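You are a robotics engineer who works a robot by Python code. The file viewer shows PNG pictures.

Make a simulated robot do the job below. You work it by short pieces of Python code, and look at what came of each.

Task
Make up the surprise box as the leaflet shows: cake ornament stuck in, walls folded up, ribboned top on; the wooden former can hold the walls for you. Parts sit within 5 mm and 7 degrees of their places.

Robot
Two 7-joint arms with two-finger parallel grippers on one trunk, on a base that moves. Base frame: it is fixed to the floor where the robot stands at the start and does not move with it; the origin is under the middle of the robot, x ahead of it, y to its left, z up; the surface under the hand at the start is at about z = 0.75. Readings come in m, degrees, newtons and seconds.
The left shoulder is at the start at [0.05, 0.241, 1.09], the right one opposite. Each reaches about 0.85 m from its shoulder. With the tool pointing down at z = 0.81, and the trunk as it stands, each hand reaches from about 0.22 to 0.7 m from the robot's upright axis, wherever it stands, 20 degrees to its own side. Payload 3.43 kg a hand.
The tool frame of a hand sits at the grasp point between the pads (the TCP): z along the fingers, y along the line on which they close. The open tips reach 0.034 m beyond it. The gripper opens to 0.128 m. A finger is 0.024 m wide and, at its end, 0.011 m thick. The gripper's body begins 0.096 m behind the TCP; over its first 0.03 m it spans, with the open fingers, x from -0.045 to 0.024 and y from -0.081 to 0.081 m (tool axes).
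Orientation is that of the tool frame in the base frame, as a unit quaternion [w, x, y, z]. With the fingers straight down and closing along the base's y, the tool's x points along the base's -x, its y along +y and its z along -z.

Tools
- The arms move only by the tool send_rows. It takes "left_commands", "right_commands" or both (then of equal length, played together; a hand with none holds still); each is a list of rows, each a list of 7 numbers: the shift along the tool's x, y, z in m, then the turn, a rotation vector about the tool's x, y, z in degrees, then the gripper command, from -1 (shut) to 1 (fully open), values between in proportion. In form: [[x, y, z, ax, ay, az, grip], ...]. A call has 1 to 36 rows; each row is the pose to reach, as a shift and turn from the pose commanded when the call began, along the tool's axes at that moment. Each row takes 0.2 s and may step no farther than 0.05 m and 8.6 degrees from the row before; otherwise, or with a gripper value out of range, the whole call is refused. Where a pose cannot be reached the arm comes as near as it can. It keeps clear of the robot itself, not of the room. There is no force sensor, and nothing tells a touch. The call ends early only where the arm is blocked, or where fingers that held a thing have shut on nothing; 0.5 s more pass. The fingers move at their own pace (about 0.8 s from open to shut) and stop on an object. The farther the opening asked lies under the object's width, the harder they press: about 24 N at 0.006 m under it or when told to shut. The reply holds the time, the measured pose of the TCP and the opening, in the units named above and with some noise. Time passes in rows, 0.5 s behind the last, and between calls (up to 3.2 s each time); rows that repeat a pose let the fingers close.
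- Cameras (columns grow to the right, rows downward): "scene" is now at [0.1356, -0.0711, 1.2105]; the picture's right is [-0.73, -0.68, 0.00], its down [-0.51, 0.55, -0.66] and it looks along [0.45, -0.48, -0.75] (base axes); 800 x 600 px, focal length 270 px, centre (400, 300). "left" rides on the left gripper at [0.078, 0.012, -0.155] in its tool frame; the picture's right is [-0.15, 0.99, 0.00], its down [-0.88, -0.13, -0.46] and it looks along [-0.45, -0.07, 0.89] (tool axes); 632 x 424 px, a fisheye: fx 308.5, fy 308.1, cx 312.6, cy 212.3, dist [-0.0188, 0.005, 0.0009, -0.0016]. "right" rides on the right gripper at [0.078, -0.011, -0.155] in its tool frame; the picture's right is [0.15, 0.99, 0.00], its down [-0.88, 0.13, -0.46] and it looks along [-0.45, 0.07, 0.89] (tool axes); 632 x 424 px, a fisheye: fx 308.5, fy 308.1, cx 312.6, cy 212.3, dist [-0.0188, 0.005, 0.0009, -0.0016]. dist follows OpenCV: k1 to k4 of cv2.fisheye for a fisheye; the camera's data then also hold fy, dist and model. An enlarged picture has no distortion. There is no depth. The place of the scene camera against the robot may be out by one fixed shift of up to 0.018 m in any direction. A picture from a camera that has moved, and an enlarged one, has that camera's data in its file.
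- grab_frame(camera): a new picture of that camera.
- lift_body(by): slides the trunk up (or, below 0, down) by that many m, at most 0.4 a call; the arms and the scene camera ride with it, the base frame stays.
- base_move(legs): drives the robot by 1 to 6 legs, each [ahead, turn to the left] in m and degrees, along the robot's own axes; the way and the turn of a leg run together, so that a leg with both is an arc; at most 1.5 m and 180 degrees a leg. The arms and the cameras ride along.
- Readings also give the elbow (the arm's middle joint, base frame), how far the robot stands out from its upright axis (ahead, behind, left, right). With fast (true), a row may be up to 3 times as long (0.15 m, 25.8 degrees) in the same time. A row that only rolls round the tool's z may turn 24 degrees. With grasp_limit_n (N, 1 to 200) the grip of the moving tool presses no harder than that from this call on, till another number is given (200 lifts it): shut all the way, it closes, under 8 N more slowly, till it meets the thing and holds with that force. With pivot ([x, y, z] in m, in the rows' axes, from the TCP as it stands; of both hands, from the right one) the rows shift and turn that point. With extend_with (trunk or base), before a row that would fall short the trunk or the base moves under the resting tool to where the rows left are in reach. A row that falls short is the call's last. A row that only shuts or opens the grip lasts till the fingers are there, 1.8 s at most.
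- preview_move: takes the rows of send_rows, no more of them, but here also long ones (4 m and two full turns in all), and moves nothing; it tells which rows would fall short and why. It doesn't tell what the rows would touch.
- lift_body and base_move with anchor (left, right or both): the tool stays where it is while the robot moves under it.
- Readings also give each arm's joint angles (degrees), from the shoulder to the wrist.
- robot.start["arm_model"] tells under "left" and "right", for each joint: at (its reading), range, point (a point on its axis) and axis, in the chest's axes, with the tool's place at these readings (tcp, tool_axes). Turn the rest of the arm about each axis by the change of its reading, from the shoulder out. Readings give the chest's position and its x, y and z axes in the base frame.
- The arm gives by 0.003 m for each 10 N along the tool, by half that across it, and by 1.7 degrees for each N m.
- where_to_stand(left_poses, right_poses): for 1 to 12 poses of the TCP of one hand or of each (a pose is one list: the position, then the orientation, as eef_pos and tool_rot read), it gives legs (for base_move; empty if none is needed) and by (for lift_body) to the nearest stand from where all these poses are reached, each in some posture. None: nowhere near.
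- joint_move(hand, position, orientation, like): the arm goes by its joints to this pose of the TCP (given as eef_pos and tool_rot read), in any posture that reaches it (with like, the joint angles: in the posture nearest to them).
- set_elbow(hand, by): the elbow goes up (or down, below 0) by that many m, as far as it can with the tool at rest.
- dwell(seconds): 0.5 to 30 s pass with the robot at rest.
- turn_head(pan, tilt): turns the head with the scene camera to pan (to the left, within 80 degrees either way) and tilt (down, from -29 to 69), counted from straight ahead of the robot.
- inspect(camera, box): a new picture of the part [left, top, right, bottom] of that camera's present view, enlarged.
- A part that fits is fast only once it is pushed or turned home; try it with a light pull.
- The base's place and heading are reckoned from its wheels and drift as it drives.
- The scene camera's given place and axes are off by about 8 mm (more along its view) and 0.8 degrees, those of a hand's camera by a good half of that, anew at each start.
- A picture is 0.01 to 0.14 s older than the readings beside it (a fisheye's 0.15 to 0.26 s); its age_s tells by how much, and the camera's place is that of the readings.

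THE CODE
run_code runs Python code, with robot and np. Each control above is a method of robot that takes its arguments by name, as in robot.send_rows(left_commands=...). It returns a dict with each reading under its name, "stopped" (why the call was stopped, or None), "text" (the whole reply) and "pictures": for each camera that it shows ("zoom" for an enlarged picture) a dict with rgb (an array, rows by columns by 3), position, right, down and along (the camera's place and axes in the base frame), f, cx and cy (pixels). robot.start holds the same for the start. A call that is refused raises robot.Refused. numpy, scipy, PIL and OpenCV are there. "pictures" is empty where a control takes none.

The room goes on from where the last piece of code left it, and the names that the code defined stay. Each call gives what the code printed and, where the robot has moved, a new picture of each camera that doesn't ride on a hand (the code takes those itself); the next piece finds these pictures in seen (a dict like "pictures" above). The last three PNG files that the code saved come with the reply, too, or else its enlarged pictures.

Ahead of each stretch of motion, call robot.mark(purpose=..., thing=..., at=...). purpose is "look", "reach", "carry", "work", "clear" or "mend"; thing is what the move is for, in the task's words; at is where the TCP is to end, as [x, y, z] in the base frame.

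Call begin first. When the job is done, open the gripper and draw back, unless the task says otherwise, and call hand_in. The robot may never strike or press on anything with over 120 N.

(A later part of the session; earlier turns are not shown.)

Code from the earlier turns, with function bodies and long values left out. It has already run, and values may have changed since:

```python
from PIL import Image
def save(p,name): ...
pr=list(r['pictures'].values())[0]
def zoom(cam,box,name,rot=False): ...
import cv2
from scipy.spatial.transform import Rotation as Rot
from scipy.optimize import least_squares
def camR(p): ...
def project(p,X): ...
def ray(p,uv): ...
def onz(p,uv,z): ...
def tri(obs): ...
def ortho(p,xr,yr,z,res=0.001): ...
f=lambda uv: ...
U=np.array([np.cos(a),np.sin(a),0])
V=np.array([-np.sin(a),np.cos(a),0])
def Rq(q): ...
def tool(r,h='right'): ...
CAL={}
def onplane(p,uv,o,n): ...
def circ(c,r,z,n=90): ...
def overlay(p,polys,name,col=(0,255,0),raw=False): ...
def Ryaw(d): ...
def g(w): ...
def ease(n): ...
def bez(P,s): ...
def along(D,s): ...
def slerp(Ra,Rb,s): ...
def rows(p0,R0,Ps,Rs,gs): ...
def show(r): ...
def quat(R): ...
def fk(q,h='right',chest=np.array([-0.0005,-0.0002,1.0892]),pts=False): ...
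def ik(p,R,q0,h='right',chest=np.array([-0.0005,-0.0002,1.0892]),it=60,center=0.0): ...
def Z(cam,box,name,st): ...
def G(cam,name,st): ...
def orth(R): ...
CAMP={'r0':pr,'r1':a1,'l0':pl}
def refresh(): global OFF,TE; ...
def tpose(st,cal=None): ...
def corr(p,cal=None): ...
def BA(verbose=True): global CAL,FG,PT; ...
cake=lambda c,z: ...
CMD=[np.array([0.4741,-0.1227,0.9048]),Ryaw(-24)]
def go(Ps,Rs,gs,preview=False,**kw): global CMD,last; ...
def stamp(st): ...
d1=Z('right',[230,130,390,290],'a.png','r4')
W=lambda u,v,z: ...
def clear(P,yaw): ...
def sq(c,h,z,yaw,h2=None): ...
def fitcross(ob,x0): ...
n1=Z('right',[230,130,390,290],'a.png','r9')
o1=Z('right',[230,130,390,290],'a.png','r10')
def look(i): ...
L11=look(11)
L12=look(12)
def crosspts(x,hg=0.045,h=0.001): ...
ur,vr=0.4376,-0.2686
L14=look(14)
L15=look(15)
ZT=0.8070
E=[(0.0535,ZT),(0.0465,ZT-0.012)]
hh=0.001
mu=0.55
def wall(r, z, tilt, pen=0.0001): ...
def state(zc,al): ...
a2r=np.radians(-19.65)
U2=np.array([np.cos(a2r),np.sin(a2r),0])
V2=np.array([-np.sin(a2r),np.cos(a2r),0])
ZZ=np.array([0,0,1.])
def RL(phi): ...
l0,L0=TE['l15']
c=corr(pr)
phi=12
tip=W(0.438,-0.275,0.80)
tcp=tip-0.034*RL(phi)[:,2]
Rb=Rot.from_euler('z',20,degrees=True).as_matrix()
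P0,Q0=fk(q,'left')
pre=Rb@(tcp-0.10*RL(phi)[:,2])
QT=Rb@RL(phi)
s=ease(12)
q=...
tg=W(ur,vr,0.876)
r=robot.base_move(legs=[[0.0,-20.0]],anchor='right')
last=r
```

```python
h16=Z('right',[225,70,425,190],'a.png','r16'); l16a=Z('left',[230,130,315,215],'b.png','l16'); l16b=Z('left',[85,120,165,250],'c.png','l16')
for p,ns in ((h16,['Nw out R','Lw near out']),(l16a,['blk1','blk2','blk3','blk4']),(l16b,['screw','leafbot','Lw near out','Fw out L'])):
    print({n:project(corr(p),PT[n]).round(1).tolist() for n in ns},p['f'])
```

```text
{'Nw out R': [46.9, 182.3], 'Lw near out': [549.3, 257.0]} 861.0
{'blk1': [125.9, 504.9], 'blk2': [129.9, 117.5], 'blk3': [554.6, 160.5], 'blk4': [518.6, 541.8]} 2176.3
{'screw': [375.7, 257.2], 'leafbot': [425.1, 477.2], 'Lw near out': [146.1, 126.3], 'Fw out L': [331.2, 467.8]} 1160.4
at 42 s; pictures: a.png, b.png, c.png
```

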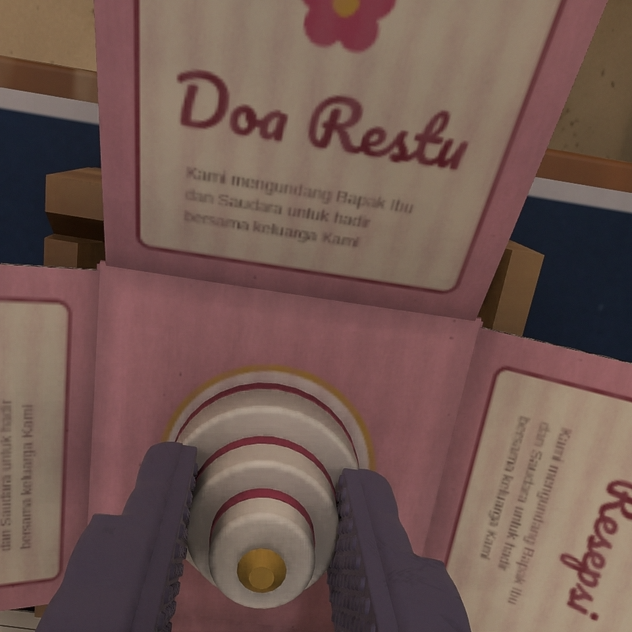

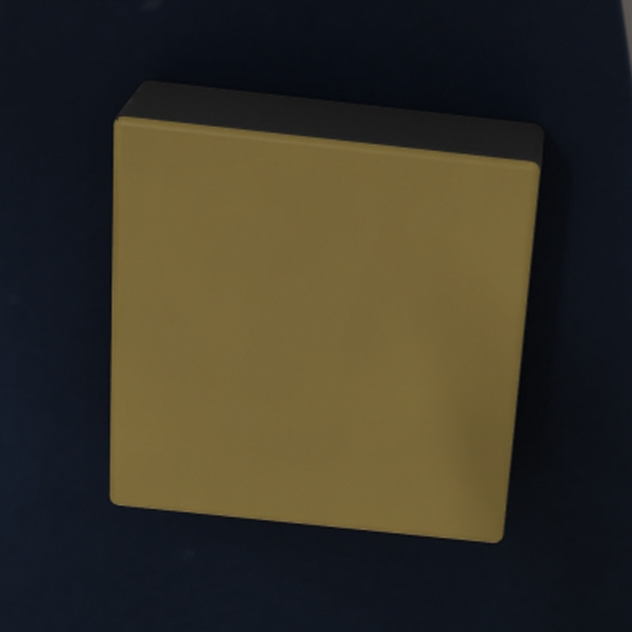

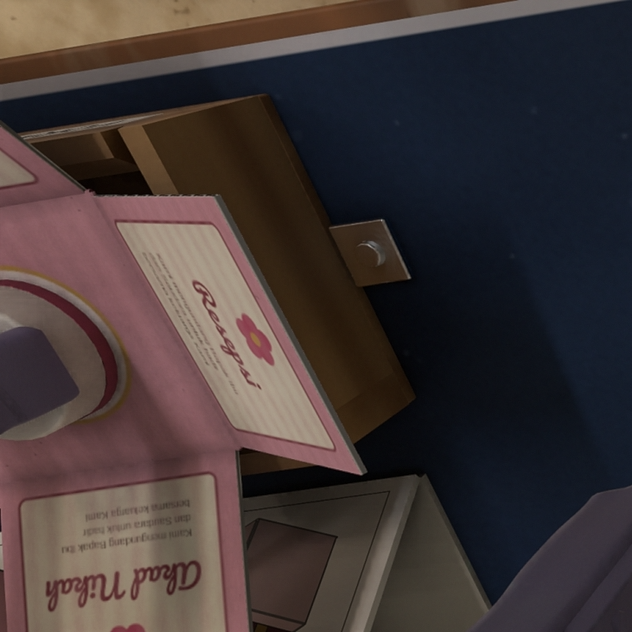

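```python
LC=[TE['l16'][0].copy(),TE['l16'][1].copy()]
def go2(LP,LR,lg,RP=None,RR=None,rg=-1,preview=False,**kw):
    global LC,CMD,last
    if not isinstance(LR,list): LR=[LR]*len(LP)
    args={'left_commands':rows(LC[0],LC[1],LP,LR,lg)}
    if RP is not None:
        if not isinstance(RR,list): RR=[RR]*len(RP)
        args['right_commands']=rows(CMD[0],CMD[1],RP,RR,rg)
    pv=robot.preview_move(**args)['text']; print(pv)
    if preview or 'every row is in reach' not in pv: return None
    r=robot.send_rows(**args,**kw); last=r; show(r)
    LC=[np.array(LP[-1],float),LR[-1]]; print('left err',tool(r,'left')[0]-LC[0])
    if RP is not None: CMD=[np.array(RP[-1],float),RR[-1]]; print('right err',tool(r)[0]-CMD[0])
    return r
CMD=[(CMD[0]+TE['r16'][0])/2,Ryaw(-20.15)]
phi=12; QL=RL(phi); ul=0.4368
tipin=W(ul,-0.273,0.794); tin=tipin-0.034*QL[:,2]; pre=tin-0.09*QL[:,2]
n=19; s=ease(n)
LP=list(bez([LC[0],pre-0.07*QL[:,2]+[0,0,0.035],pre],s)); LR=slerp(LC[1],QL,s)
uc,vc=0.4381,-0.2702
zz=np.interp(np.arange(1,n+1),[0,3,7,18,19],[CMD[0][2],0.872,0.863,0.843,0.8425])
RP=[W(uc-0.0008*(1-np.clip((0.86-z)/0.015,0,1)),vc+0.0004*(1-np.clip((0.86-z)/0.015,0,1)),z) for z in zz]
go2(LP+[(pre+tin)/2,tin,tin+[0,0,0.048]],LR+[QL]*3,1.0,RP+[RP[-1]]*3,Ryaw(-20.15),preview=True)
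```

```text
rows 22 max step 0.048 8.98
rows 22 max step 0.0023 0.0
every row is in reach
at 42 s; pictures: scene
```

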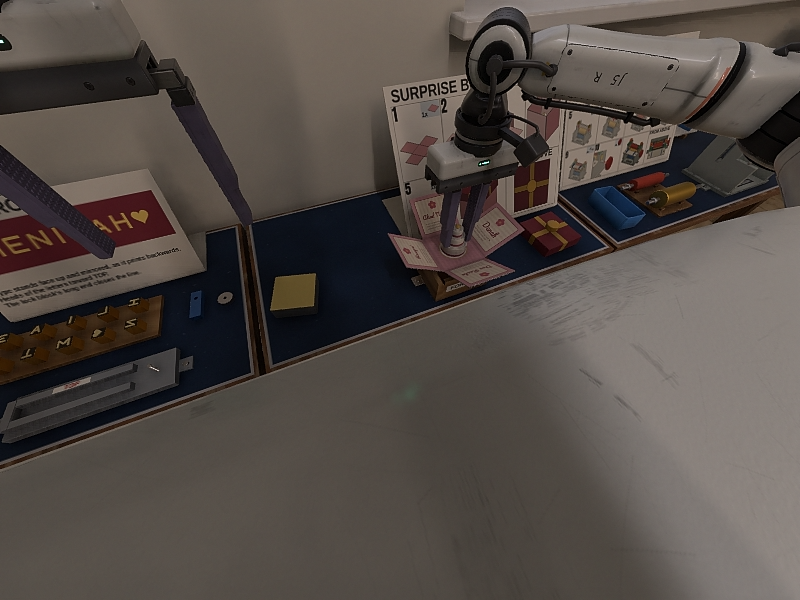

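```python
n=21; s=ease(n)
LP=list(bez([LC[0],pre-0.07*QL[:,2]+[0,0,0.035],pre],s)); LR=slerp(LC[1],QL,s)
zz=np.interp(np.arange(1,n+1),[0,2,5,8,15,16],[CMD[0][2],0.871,0.863,0.858,0.8435,0.8425])
RP=[W(uc-0.0008*(1-np.clip((0.86-z)/0.015,0,1)),vc+0.0004*(1-np.clip((0.86-z)/0.015,0,1)),z) for z in zz]
robot.mark(purpose='reach',thing='near and far box walls, with the box held in the former mouth',at=tin.tolist())
r=go2(LP,LR,1.0,RP,Ryaw(-20.15))
def look2(i,lbox=[170,60,470,320]):
    stamp('r%d'%i); stamp('l%d'%i)
    a=Z('right',[230,130,390,290],'m.png','r%d'%i); b=Z('right',[120,10,520,330],'m.png','r%d'%i)
    Image.fromarray(np.hstack([b['rgb'],a['rgb'][:,110:520]])).save('a.png')
    c=Z('left',lbox,'b.png','l%d'%i); d=Z('scene',[360,180,530,310],'c.png','s%d'%i)
    t=TE['r%d'%i][0]; print('right uvz',round(t@U,4),round(t@V,4),round(t[2],4),'force about',round((t[2]-CMD[0][2])/0.0003))
    t,R=TE['l%d'%i]; t=t+0.034*R[:,2]; print('left tip uvz',round(t@U,4),round(t@V,4),round(t[2],4),'rot err',Rot.from_matrix(R@LC[1].T).as_rotvec(degrees=True).round(2))
    return a,b,c,d
L17=look2(17)
```

```text
rows 21 max step 0.0238 8.13
rows 21 max step 0.0027 0.0
every row is in reach
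t 47.0 stopped None
right [ 0.3178 -0.4045  0.8515] rot [ -0.19  -0.27 -20.28] w 0.0326 [89.8, 57.1, -90.3, 108.2, -90.3, 89.5, -128.9] [0.0517, -0.5421, 1.0904]
left [ 0.3572 -0.2912  0.8203] rot [-0.97 78.31 69.46] w 0.1281 [51.0, 21.6, -77.5, 86.3, 129.2, -27.4, 100.9] [0.3809, 0.2171, 0.9076]
chest [-0.0014, 0.0007, 1.0909] [-0.0017, 0.0023, -20.4]
left err [-0.0007  0.0005  0.0005]
right err [-0.0015 -0.0008  0.009 ]
r17 [ 0.3176 -0.4045  0.852 ] [  0.03  -0.09 -20.32]
l17 [ 0.3566 -0.2915  0.8199] [-0.77 78.23 69.53]
right uvz 0.4368 -0.2715 0.852 force about 32
left tip uvz 0.4349 -0.1852 0.8129 rot err [-0.27 -0.07 -0.07]
at 47 s; pictures: scene, a.png, b.png, c.png
```

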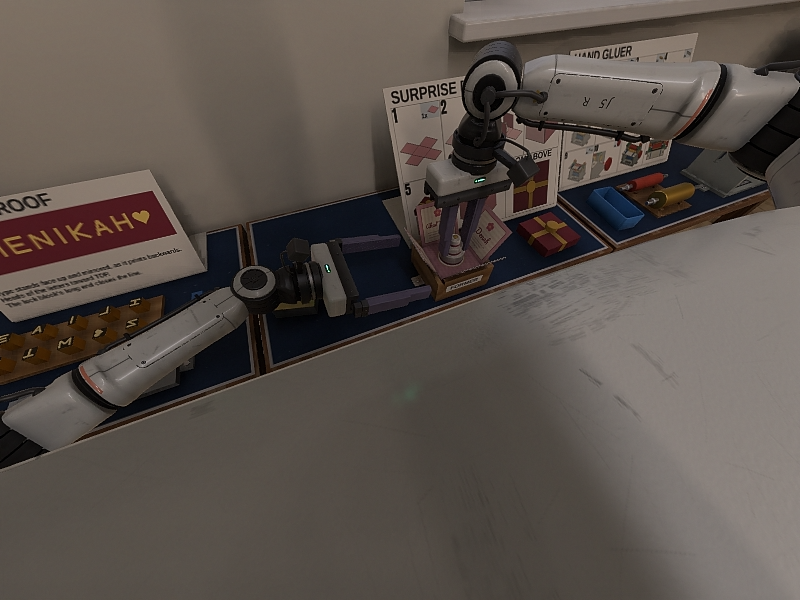

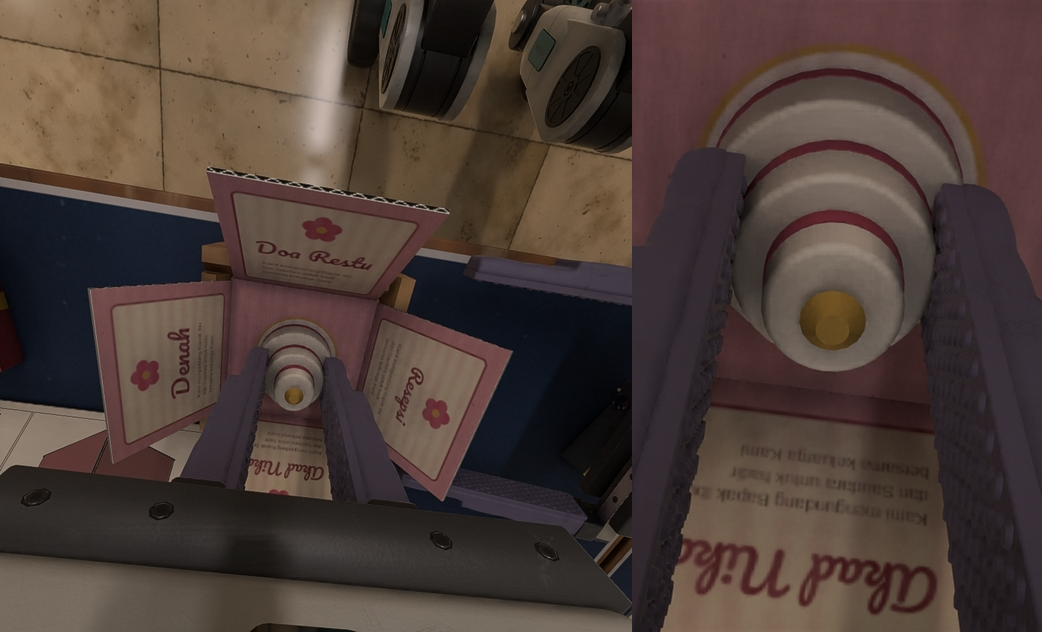

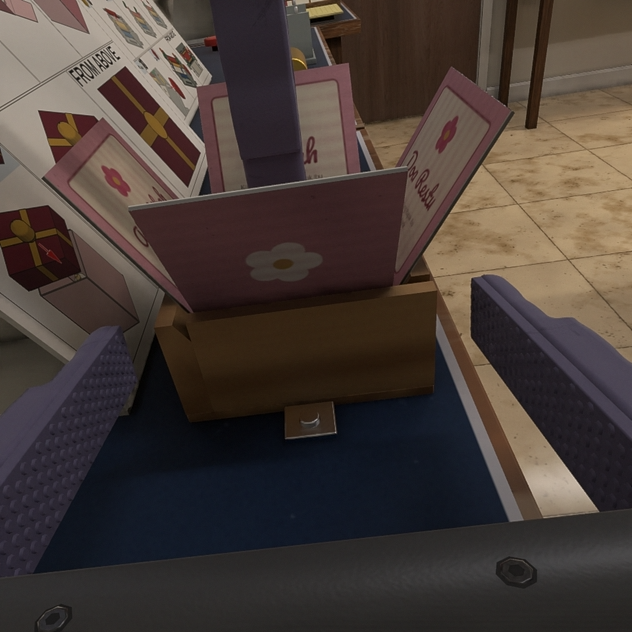

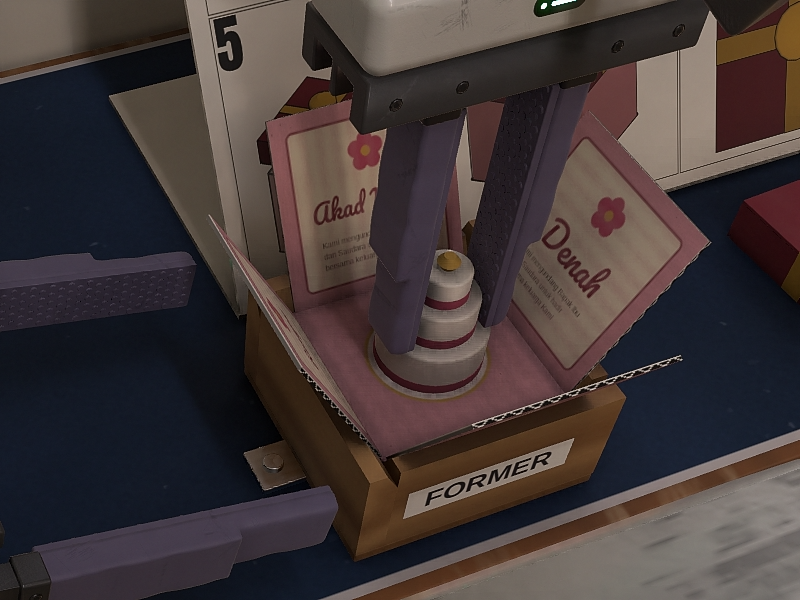

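```python
c=corr(L17[2])
def fpts(x):
    c0=W(x[0],x[1],0); R=Rot.from_euler('z',x[3],degrees=True).as_matrix()
    P=lambda a,b,z:c0+R@np.array([a,b,z+x[2]])
    return {'NLt':P(-.0605,.0605,.8068),'FLt':P(.0605,.0605,.8068),'NRt':P(-.0605,-.0605,.8068),'FRt':P(.0605,-.0605,.8068),'NLb':P(-.0605,.0605,.7488),'FLb':P(.0605,.0605,.7488),'NRb':P(-.0605,-.0605,.7488),'screw':P(0,.073,.7555)}
def fitformer(c,ob,yaw=-19.75):
    res=lambda x:np.r_[np.concatenate([project(c,fpts(x)[n])-uv for n,uv in ob]),(x[3]-yaw)/0.2,x[2]/0.001]
    s=least_squares(res,[0.437,-0.27,0,yaw],x_scale=[.001,.001,.001,1]); print(s.x,s.fun.round(1)); return s.x
xf=fitformer(c,[('NLt',(437,291)),('FLt',(155,329)),('NLb',(434,393)),('FLb',(189,422)),('screw',(309,417))])
t,R=TE['l17']
for sy in (1,-1):
    for sx in (1,-1): print(sy,sx,project(c,t+R@np.array([sx*0.0118,sy*0.065,0.034])))
xr=fitformer(corr(L17[1]),[('NRt',(202,247)),('NLt',(416,279))])
print(PT['screw']@U,PT['screw']@V,PT['screw'][2])
tp=LC[0]+0.034*LC[1][:,2]; print('left cmd tip',tp@U,tp@V,tp[2])
```

```text
[  0.4367  -0.2729  -0.0011 -19.876 ] [-0.2 -1.  -0.6 -0.7 -0.3  0.3  0.6  1.7  0.6 -0.4 -0.6 -1.1]
1 1 [471.4576 277.6115]
1 -1 [470.9836 337.3428]
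-1 1 [119.8691 325.3305]
-1 -1 [137.1311 380.598 ]
[  0.4363  -0.2704   0.0001 -19.7259] [ 0.1 -0.1 -0.1  0.1  0.1  0.1]
0.43755994077749955 -0.19541101789579526 0.7547584995170251
left cmd tip 0.4362622386140955 -0.18496835843775059 0.8127120521735984
at 47 s; pictures: none, as the robot has not moved
```

```python
ul=0.4380
T=lambda u,v,z,Q=QL: W(u,v,z)-0.034*Q[:,2]
tin=T(ul,-0.275,0.7935)
s=np.array([0.05,0.18,0.38,0.6,0.8,0.93,0.985])
LP=[LC[0]+(tin-LC[0])*x+U*0.0012*(min(1,x/0.18)-x) for x in s]
dz=[0.002,0.007,0.014,0.022,0.030,0.037,0.043,0.047,0.0485,0.0485]
LP+=[tin+[0,0,d] for d in dz]
lg=[1.0]*12+[g(w) for w in (0.121,0.113,0.105,0.098,0.093)]
uc,vc=0.4376,-0.2700
RP=[CMD[0]+(W(uc,vc,0.8408)-CMD[0])*min(1,(i+1)/4) for i in range(len(LP))]
robot.mark(purpose='work',thing='near and far box walls, folded upright',at=LP[-1].tolist())
r=go2(LP,QL,lg,RP,Ryaw(-20.15))
L18=look2(18)
```

```text
rows 17 max step 0.0203 0.0
rows 17 max step 0.0004 0.0
every row is in reach
t 51.2 stopped None
right [ 0.3179 -0.4049  0.8521] rot [ -0.09  -0.13 -20.28] w 0.0321 [89.8, 57.1, -90.3, 108.2, -90.3, 89.6, -128.8] [0.0536, -0.5431, 1.0873]
left [ 0.3284 -0.3763  0.8513] rot [ 0.33 77.95 70.47] w 0.0907 [59.2, 7.8, -83.6, 77.7, 128.6, -21.3, 108.4] [0.3874, 0.1379, 0.9357]
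chest [-0.0022, 0.0013, 1.0891] [-0.0017, 0.0023, -20.4]
left err [-0.0003  0.0006  0.0022]
right err [-0.001  -0.0015  0.0113]
r18 [ 0.3179 -0.4048  0.8518] [ -0.04  -0.21 -20.27]
l18 [ 0.3279 -0.3763  0.8508] [ 0.06 78.02 70.16]
right uvz 0.4371 -0.2716 0.8518 force about 37
left tip uvz 0.4368 -0.2748 0.8438 rot err [-0.02  0.02 -0.26]
at 51 s; pictures: scene, a.png, b.png, c.png
```

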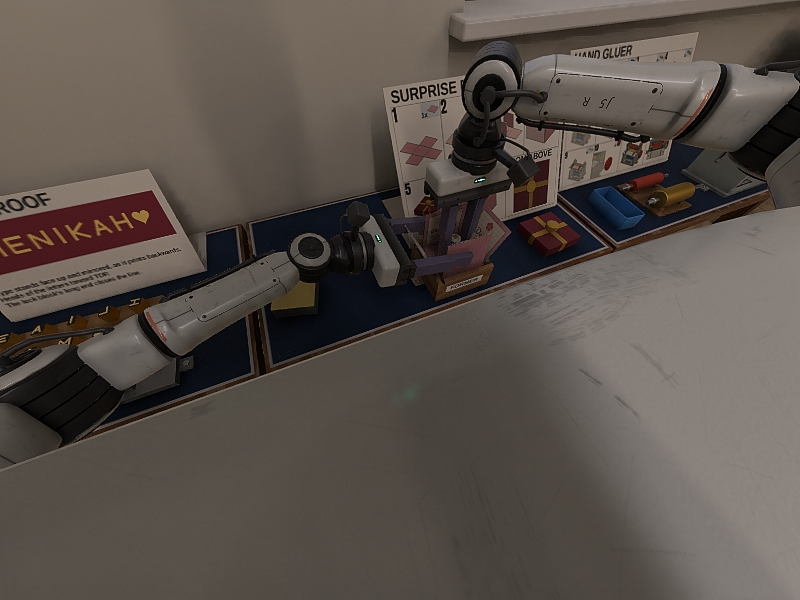

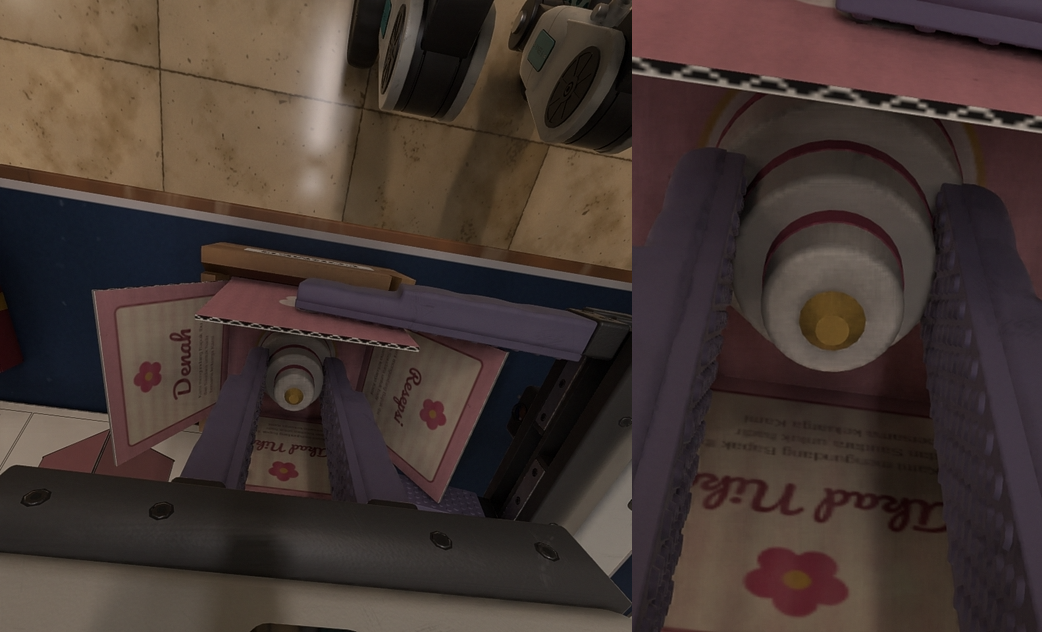

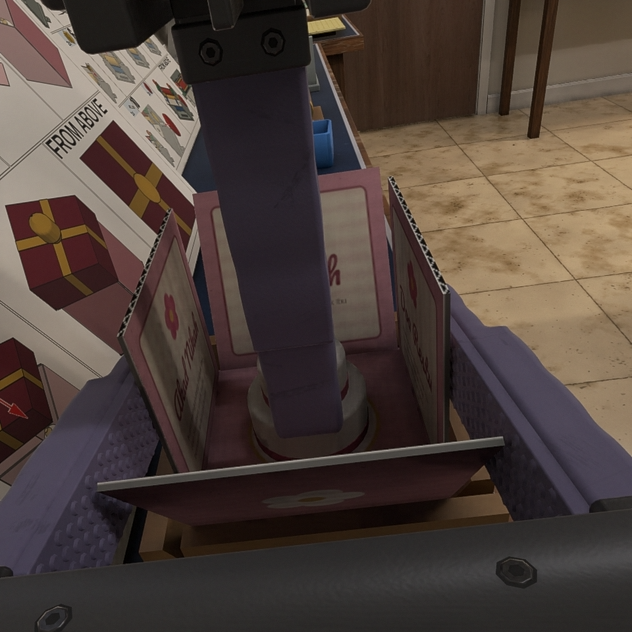

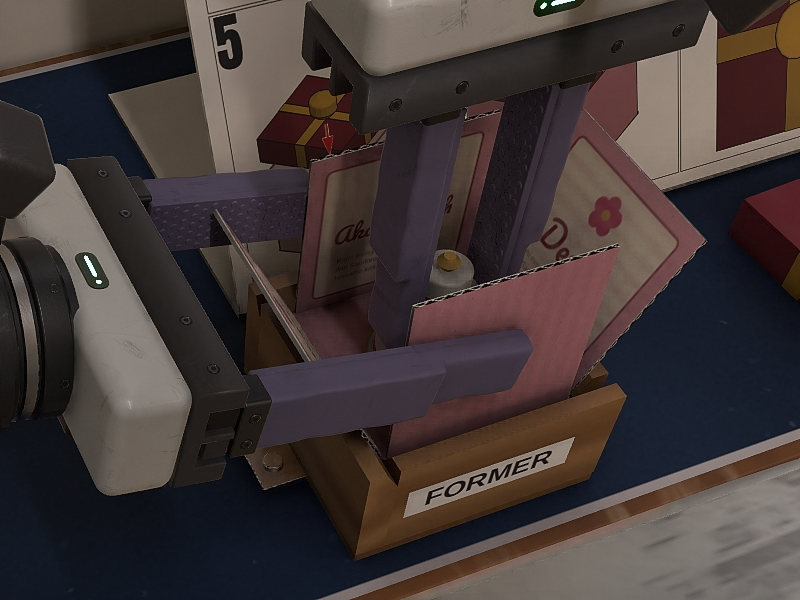

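```python
a,b,c,d=L18
xr=fitformer(corr(b),[('NRt',(201,247)),('NLt',(416,279))])
CAL['l18']=np.r_[W(-0.0004,0.0025,0.001),0,0,0]
ob18=[(b,'DoaL',(419,352)),(b,'DoaR',(194,320)),(b,'DenN',(95,291)),(b,'DenF',(119,466)),(b,'ResN',(507,351)),(b,'ResF',(439,501)),
(c,'AkL',(124,336)),(c,'AkR',(173,210)),(c,'DoaL',(442,294)),(c,'DoaR',(388,178)),(c,'DenF',(193,194)),(c,'DenN',(380,167)),(c,'ResF',(97,484)),(c,'ResN',(503,437))]
x18=fitcross(ob18,[0.4363,-0.2704,0.796,0,0,-19.7,90,90,60,60])
v1=Z('left',[200,150,330,300],'a.png','l18'); v2=Z('left',[320,130,440,280],'b.png','l18'); v3=Z('right',[290,110,470,220],'c.png','r18')
```

```text
[  0.4368  -0.2709   0.0003 -19.7019] [ 0.3 -0.3 -0.3  0.2  0.2  0.3]
[  0.4357  -0.2714   0.7975  -0.0519   0.2724 -20.247   91.8155  89.7175
  60.4189  62.0261]
[ 0.9 -1.7  0.6 -2.8  0.9 -1.5 -0.6  0.1  2.7 -0.3  0.2  0.2  0.4  0.
 -0.7 -0.4 -1.9 -0.4 -1.4 -0.2 -0.5  0.7 -1.6 -0.4  4.9 -0.3 -5.4  0.2]
at 51 s; pictures: a.png, b.png, c.png
```

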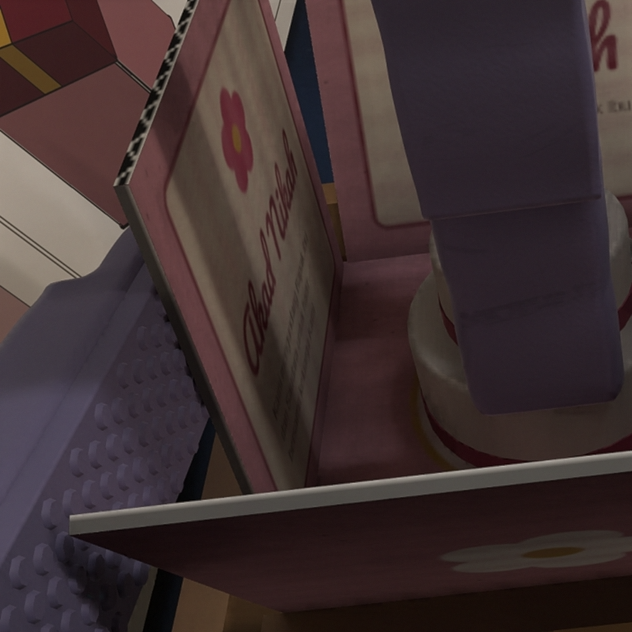

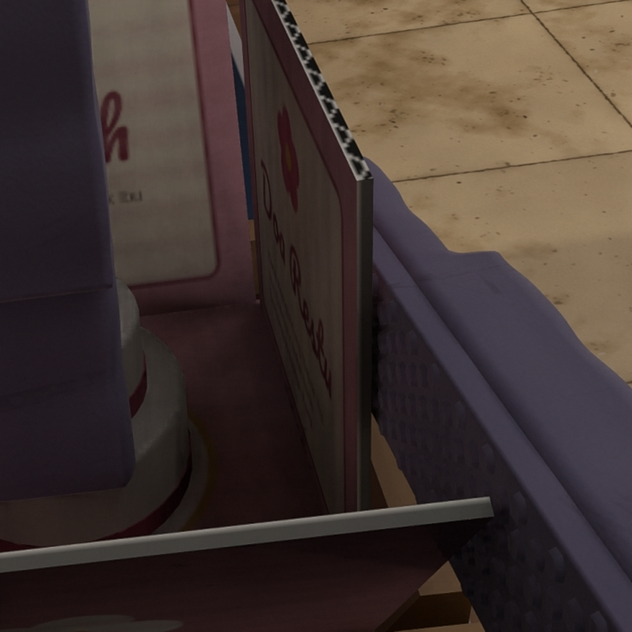

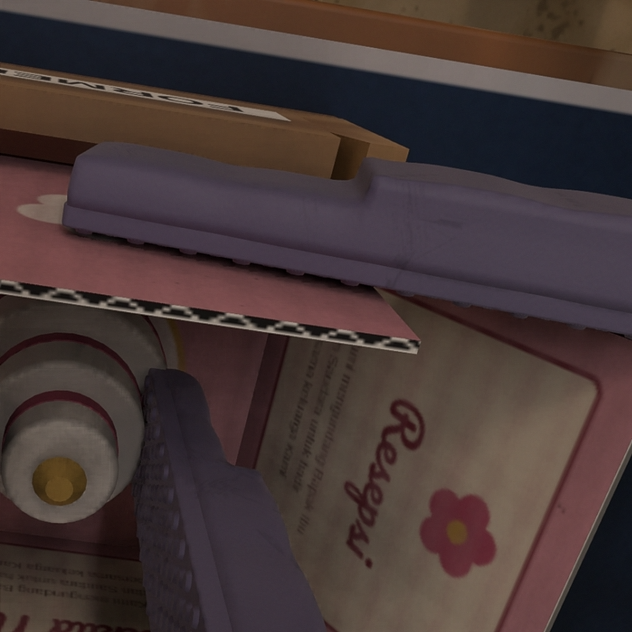

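```python
R0r,P0r=CMD[1].copy(),CMD[0].copy(); R0l,P0l=LC[1].copy(),LC[0].copy()
Br=P0r-np.array([0,0,0.057]); Bl=W(0.4380,-0.2729,0.7945-0.002)
def Rt(al): return Rot.from_rotvec(U2*np.radians(al)).as_matrix()
def both(al,y,dzr,dzl):
    Q=Rt(al); sh=-V2*y
    return Bl+Q@(P0l-Bl)+sh+[0,0,dzl],Q@R0l,Br+Q@(P0r-Br)+sh+[0,0,dzr],Q@R0r
def run(seq,lg,preview=False):
    X=[both(*q) for q in seq]
    return go2([x[0] for x in X],[x[1] for x in X],lg,[x[2] for x in X],[x[3] for x in X],preview=preview)
seq=[(0.2,-0.0001,0.0015,0),(0.8,-0.0004,0.003,0),(1.8,-0.0008,0.0032,0),(3,-0.0013,0.0032,0),(4.2,-0.0018,0.0032,0),(5.2,-0.0021,0.003,0),(5.8,-0.0023,0.002,0),(6,-0.0022,0.0008,-0.0005),(6,-0.0017,0,-0.0015),(6,-0.001,-0.0005,-0.003),(6,-0.0003,-0.001,-0.005),(6,0.0003,-0.0015,-0.0065)]
robot.mark(purpose='work',thing='right box wall, tipped into the wooden former',at=both(*seq[-1])[2].tolist())
r=run(seq,g(0.0975))
L19=look2(19)
```

```text
rows 12 max step 0.0021 1.2
rows 12 max step 0.0015 1.2
every row is in reach
t 54.6 stopped None
right [ 0.3158 -0.4098  0.8417] rot [  6.07  -0.08 -20.31] w 0.0321 [87.0, 61.3, -89.0, 107.5, -87.6, 84.4, -134.1] [0.0297, -0.5469, 1.0806]
left [ 0.3257 -0.3826  0.8464] rot [-0.22 72.02 70.33] w 0.0978 [68.1, 6.5, -92.7, 78.7, 126.6, -17.1, 119.3] [0.4044, 0.124, 0.9741]
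chest [-0.0015, 0.0003, 1.0904] [-0.0017, 0.0023, -20.4]
left err [-0.0009  0.0003  0.0009]
right err [-0.001  -0.0005  0.0027]
r19 [ 0.3164 -0.4102  0.8408] [  6.13  -0.04 -20.19]
l19 [ 0.3258 -0.3835  0.8461] [-0.25 72.05 70.04]
right uvz 0.4376 -0.2773 0.8408 force about 6
left tip uvz 0.4375 -0.2813 0.8356 rot err [-0.08 -0.05 -0.07]
at 55 s; pictures: scene, a.png, b.png, c.png
```

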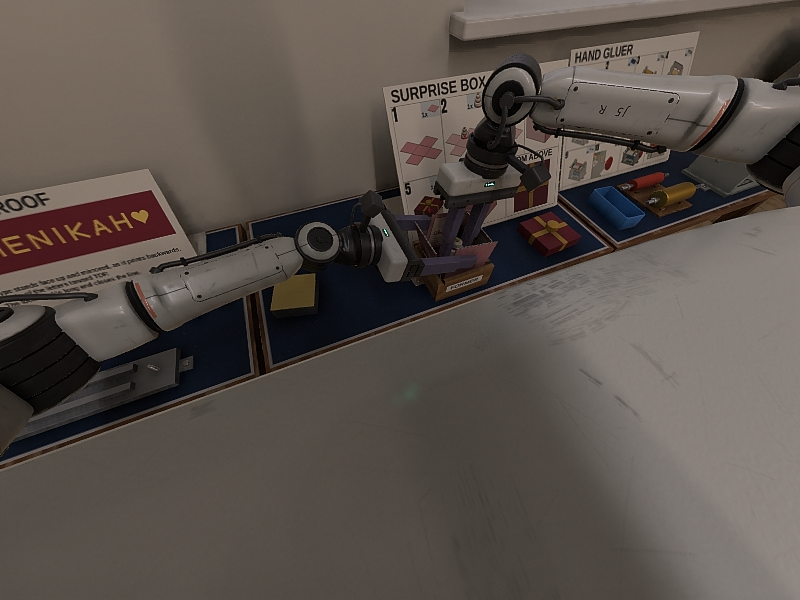

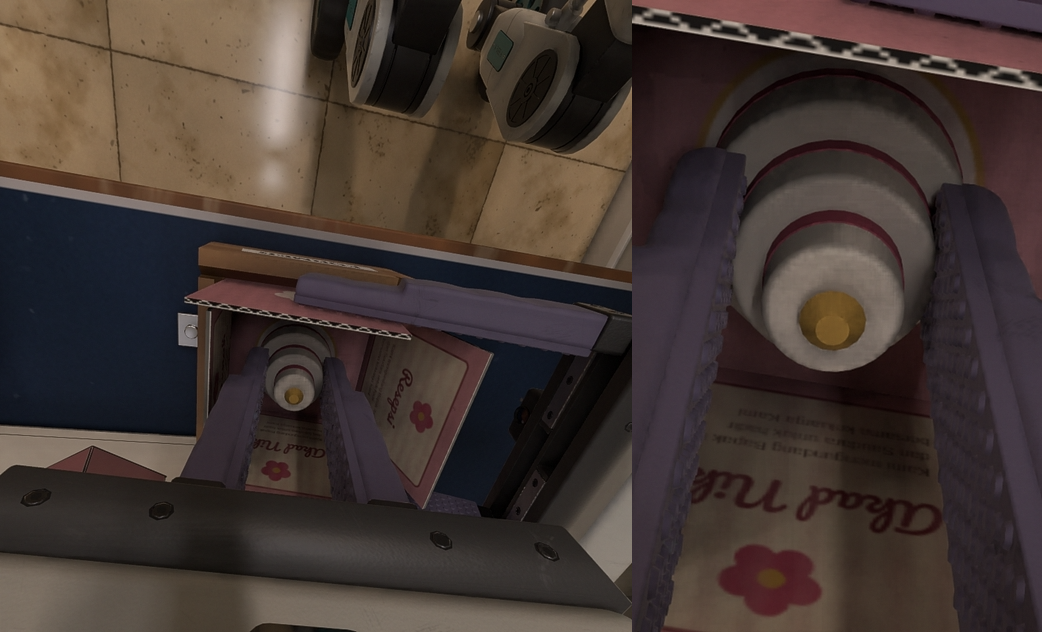

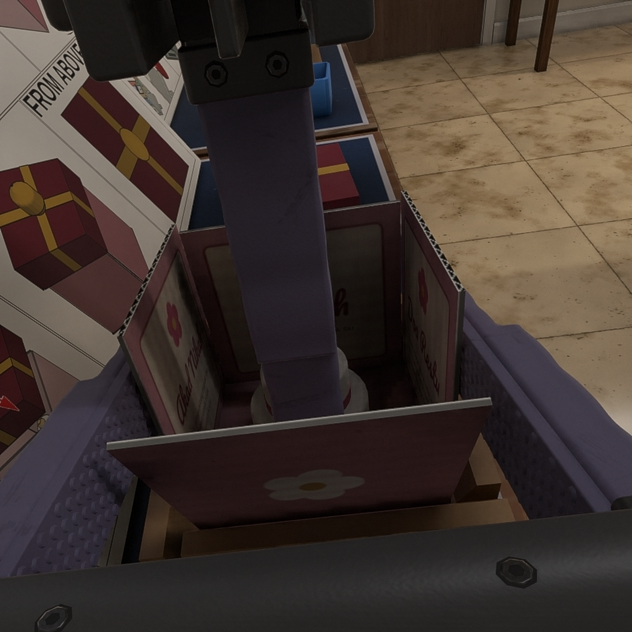

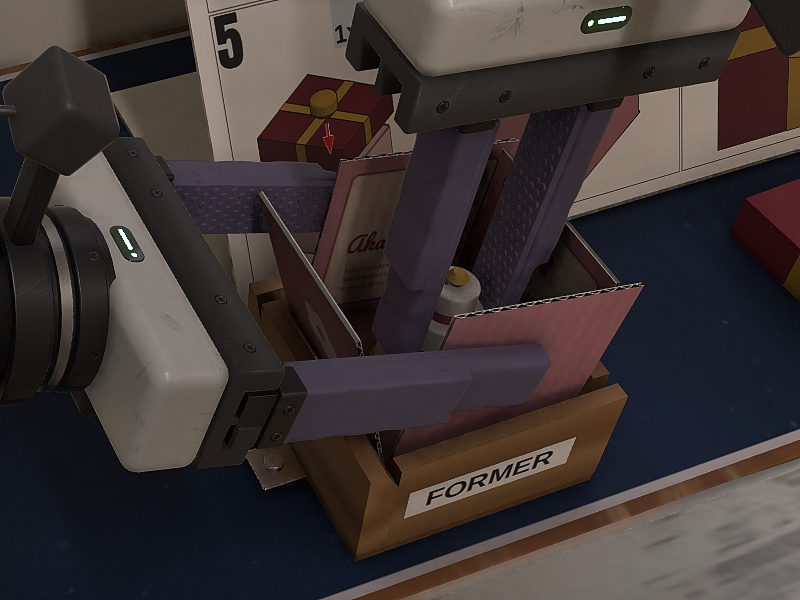

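```python
seq=[(5.9,0.0003,-0.003,-0.0075),(5.3,0.0003,-0.0055,-0.009),(4.3,0.0002,-0.0085,-0.011),(3.1,0.0001,-0.0115,-0.0125),(1.9,0,-0.0145,-0.0135),(0.8,-0.0002,-0.0175,-0.014),(0.2,-0.0003,-0.0205,-0.014)]
X=[both(*q) for q in seq]; lg=[g(0.0975)]*5+[g(0.104),g(0.114)]
e=both(0,-0.0003,0,-0.014); m=9; s=ease(m)
dzs=[-0.0235,-0.0265,-0.029,-0.031,-0.0322,-0.033,-0.033,-0.033,-0.033]
for x,d in zip(s,dzs): X.append((e[0]+V2*0.125*x+[0,0,0.004*x],e[1],e[2]+[0,0,d],e[3]))
lg+=[g(0.124)]+[1.0]*(m-1)
robot.mark(purpose='work',thing='box, pushed down into the wooden former with its walls up',at=X[-1][2].tolist())
r=go2([x[0] for x in X],[x[1] for x in X],lg,[x[2] for x in X],[x[3] for x in X])
L20=look2(20,[210,70,420,270])
```

```text
rows 16 max step 0.0208 1.2
rows 16 max step 0.0032 1.2
every row is in reach
t 58.2 stopped None
right [ 0.3179 -0.4042  0.8117] rot [  0.     0.   -20.04] w 0.0321 [85.3, 56.8, -91.8, 107.8, -94.2, 85.4, -129.1] [0.0532, -0.5395, 1.0731]
left [ 0.372  -0.2588  0.84  ] rot [-0.09 77.88 70.45] w 0.128 [53.6, 28.2, -77.8, 92.1, 131.5, -28.3, 102.5] [0.39, 0.2517, 0.9255]
chest [-0.0017, 0.0005, 1.0899] [-0.0017, 0.0023, -20.4]
left err [0.0012 0.0001 0.0009]
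right err [-0.0011 -0.0011  0.0039]
r20 [ 0.3178 -0.4042  0.8115] [  0.13  -0.01 -20.06]
l20 [ 0.3711 -0.2591  0.8397] [ 0.13 77.76 70.38]
right uvz 0.4368 -0.2711 0.8115 force about 12
left tip uvz 0.4375 -0.1498 0.8324 rot err [ 0.23 -0.06 -0.09]
at 58 s; pictures: scene, a.png, b.png, c.png
```

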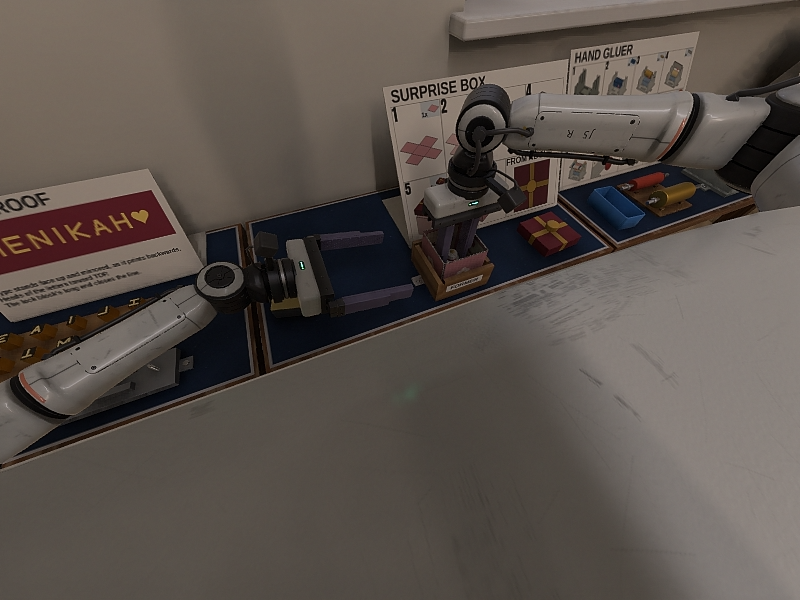

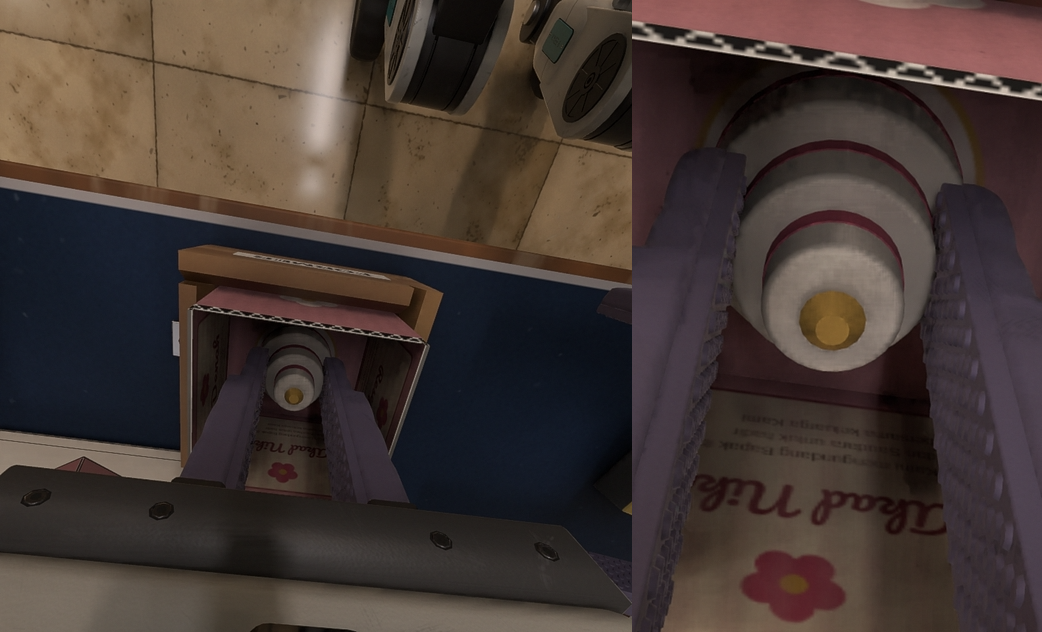

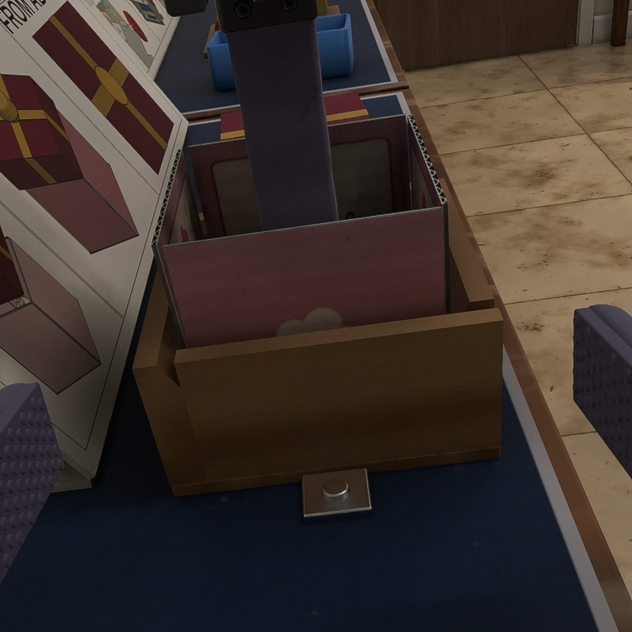

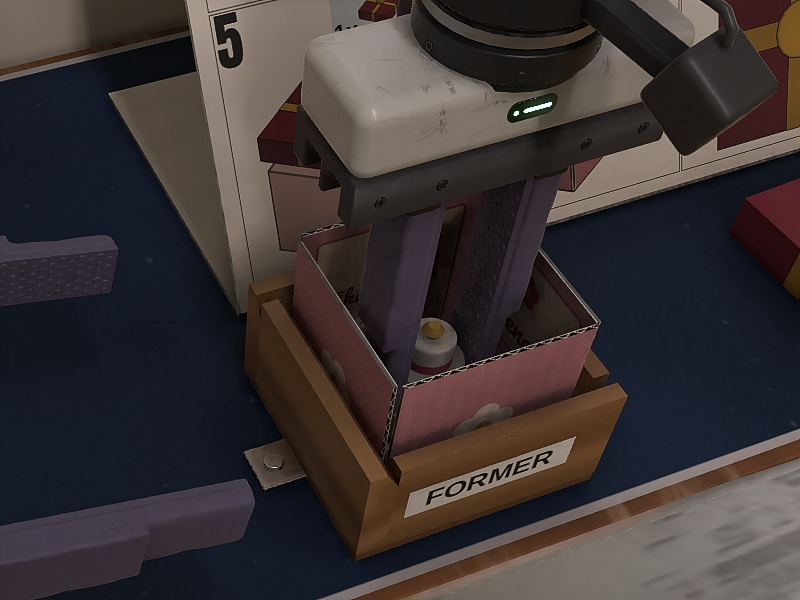

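```python
def br(im,k): return np.clip((im/255.)**0.7*255*k,0,255).astype(np.uint8)
ims=[L15[0],L17[0],L19[0],L20[0]]
top=np.hstack([cv2.resize(br(p['rgb'][70:200,165:250],1.5),None,fx=3,fy=3,interpolation=cv2.INTER_CUBIC) for p in ims])
bot=np.hstack([cv2.resize(br(p['rgb'][70:200,385:470],1.5),None,fx=3,fy=3,interpolation=cv2.INTER_CUBIC) for p in ims])
Image.fromarray(np.vstack([top,bot])).save('a.png')
from scipy.ndimage import map_coordinates,gaussian_filter
def radial(p,ang):
    im=gaussian_filter(p['rgb'].astype(float),(1,1,0)); S=im.sum(2)+8
    yel=(im[...,1]-im[...,2])/S; red=(im[...,0]-im[...,1])/S
    rr=np.arange(105,155,0.25); out=[]
    for ch,lo,hi in ((red,108,130),(yel,128,152)):
        pr_=np.mean([map_coordinates(ch,[186-rr*np.sin(a_),318+rr*np.cos(a_)],order=1) for a_ in np.radians(ang+np.linspace(-5,5,11))],0)
        m=(rr>lo)&(rr<hi); w=np.clip(pr_[m]-(pr_[m].max()+np.median(pr_[m]))/2,0,None); out.append((w*rr[m]).sum()/w.sum())
    return round(out[1]-out[0],2)
for nm,p in (('first bond',d1),('free r9',n1),('free r10',o1),('free r11',L11[0]),('free r12',L12[0]),('r14',L14[0]),('r15',L15[0]),('r17',L17[0]),('r18',L18[0]),('r19',L19[0]),('r20',L20[0])):
    print(nm,[radial(p,a_) for a_ in (12,25,40,140,152)])
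```

```text
first bond [np.float64(17.93), np.float64(20.04), np.float64(21.62), np.float64(20.95), np.float64(18.83)]
free r9 [np.float64(14.06), np.float64(14.01), np.float64(13.55), np.float64(13.69), np.float64(13.61)]
free r10 [np.float64(14.02), np.float64(14.01), np.float64(13.67), np.float64(13.55), np.float64(13.54)]
free r11 [np.float64(14.02), np.float64(13.94), np.float64(14.19), np.float64(13.44), np.float64(13.66)]
free r12 [np.float64(14.06), np.float64(13.92), np.float64(14.14), np.float64(13.43), np.float64(13.61)]
r14 [np.float64(20.91), np.float64(22.85), np.float64(23.9), np.float64(18.97), np.float64(16.57)]
r15 [np.float64(20.84), np.float64(22.72), np.float64(23.92), np.float64(18.94), np.float64(16.52)]
r17 [np.float64(21.1), np.float64(23.18), np.float64(24.45), np.float64(19.27), np.float64(16.77)]
r18 [np.float64(21.16), np.float64(22.73), np.float64(2.76), np.float64(18.98), np.float64(16.65)]
r19 [np.float64(20.19), np.float64(23.08), np.float64(25.66), np.float64(24.03), np.float64(20.6)]
r20 [np.float64(20.45), np.float64(23.11), np.float64(25.03), np.float64(22.8), np.float64(20.13)]
at 58 s; pictures: a.png
```

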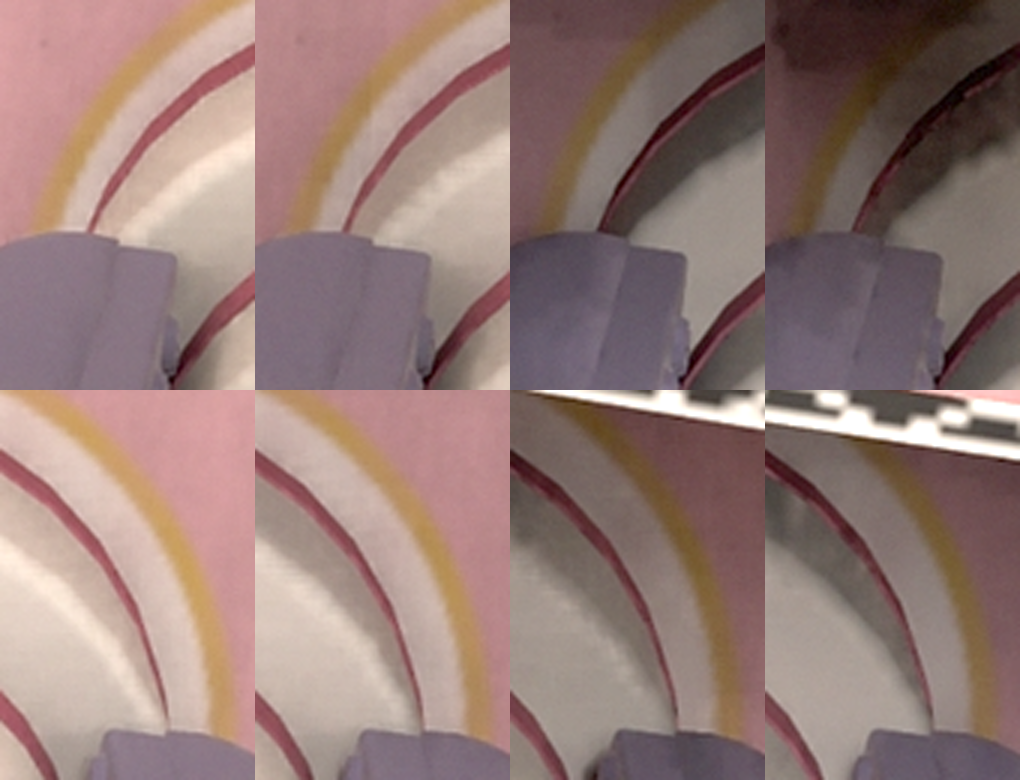

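```python
def shiftof(p,q,box):
    l,t,r_,b=box
    A=cv2.cvtColor(p['rgb'][t:b,l:r_],cv2.COLOR_RGB2GRAY).astype(np.float32); B=cv2.cvtColor(q['rgb'][t:b,l:r_],cv2.COLOR_RGB2GRAY).astype(np.float32)
    M=np.eye(2,3,dtype=np.float32); cc,M=cv2.findTransformECC(A,B,M,cv2.MOTION_TRANSLATION,(3,200,1e-6),None,5); return M[:,2].round(2),round(cc,3)
ref=Z('right',[230,130,390,290],'a.png','r20'); c=corr(ref)
Xw=onplane(c,(285,520),W(0.4368+0.045,0,0),U); print('px per mm of lift',project(c,Xw-[0,0,0.001])-project(c,Xw))
P20=CMD[0].copy(); Q20=CMD[1].copy(); print(P20)
robot.mark(purpose='work',thing='cake ornament, light pull to check that it sticks',at=[float(P20[0]),float(P20[1]),0.812])
r=go([np.r_[P20[:2],z] for z in (0.809,0.8102,0.811,0.8116)],Q20,-1)
stamp('r21'); w1=Z('right',[230,130,390,290],'a.png','r21'); print('wall',shiftof(ref,w1,(195,430,400,620)),'cake',shiftof(ref,w1,(240,130,390,360)),[radial(w1,a_) for a_ in (12,25,40,140,152)])
```

```text
px per mm of lift [ 0.157  -3.4436]
[ 0.319  -0.4031  0.8078]
rows 4 max step 0.0012 0.0
every row is in reach
t 59.1 stopped None
right [ 0.3179 -0.4043  0.8117] rot [ -0.09  -0.13 -20.04] w 0.0321 [85.4, 56.9, -91.8, 107.9, -94.1, 85.4, -129.0] [0.0523, -0.5414, 1.0721]
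left [ 0.3723 -0.2593  0.8399] rot [ 0.37 77.83 70.62] w 0.128 [53.7, 28.1, -77.8, 92.0, 131.5, -28.3, 102.6] [0.3899, 0.2529, 0.9234]
chest [0.0003, 0.0009, 1.0894] [-0.0017, 0.0023, -20.4]
cmd [ 0.319  -0.4031  0.8116] err [-0.0011 -0.0012  0.0001]
r21 [ 0.3177 -0.4043  0.8116] [  0.17   0.02 -20.06]
wall (array([ 0.05, -0.05], dtype=float32), 1.0) cake (array([0.01, 0.02], dtype=float32), 1.0) [np.float64(20.45), np.float64(23.23), np.float64(25.12), np.float64(22.82), np.float64(20.13)]
at 59 s; pictures: scene, a.png
```

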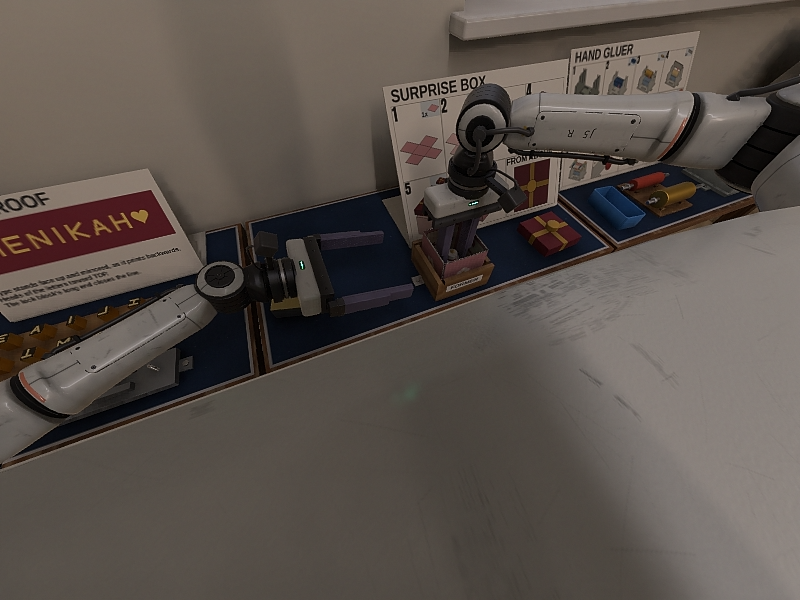

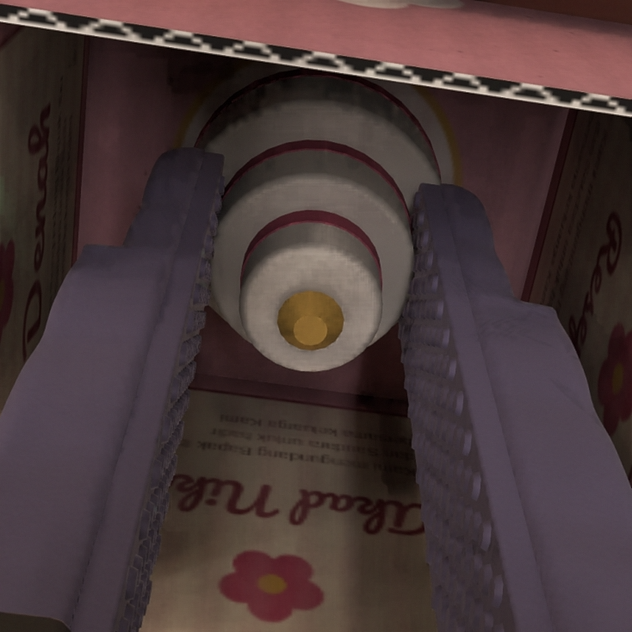

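```python
r=go([np.r_[P20[:2],z] for z in (0.8119,0.8122)],Q20,-1)
stamp('r22'); w2=Z('right',[230,130,390,290],'a.png','r22'); print('wall',shiftof(ref,w2,(195,430,400,620)),'cake',shiftof(ref,w2,(240,130,390,360)),[radial(w2,a_) for a_ in (12,25,40,140,152)])
w2b=Z('right',[120,10,520,330],'m.png','r22'); print('former',shiftof(L20[1],w2b,(170,235,450,285)))
```

```text
rows 2 max step 0.0003 0.0
every row is in reach
t 59.7 stopped None
right [ 0.3177 -0.4038  0.813 ] rot [  0.09   0.13 -20.15] w 0.0321 [85.4, 56.9, -91.7, 107.8, -94.0, 85.5, -129.1] [0.0518, -0.5389, 1.0718]
left [ 0.3722 -0.2593  0.8401] rot [ 0.37 77.83 70.62] w 0.128 [53.7, 28.1, -77.8, 92.0, 131.5, -28.3, 102.6] [0.3899, 0.2529, 0.9234]
chest [0.0002, 0.0009, 1.0895] [-0.0017, 0.0023, -20.4]
cmd [ 0.319  -0.4031  0.8122] err [-0.0013 -0.0007  0.0008]
r22 [ 0.318  -0.4043  0.8131] [  0.18   0.08 -20.09]
wall (array([0.16, 0.37], dtype=float32), 0.992) cake (array([ 0.05, -0.03], dtype=float32), 1.0) [np.float64(20.24), np.float64(22.89), np.float64(24.68), np.float64(22.44), np.float64(19.82)]
former (array([0.  , 0.21], dtype=float32), 0.998)
at 60 s; pictures: scene, a.png, m.png
```

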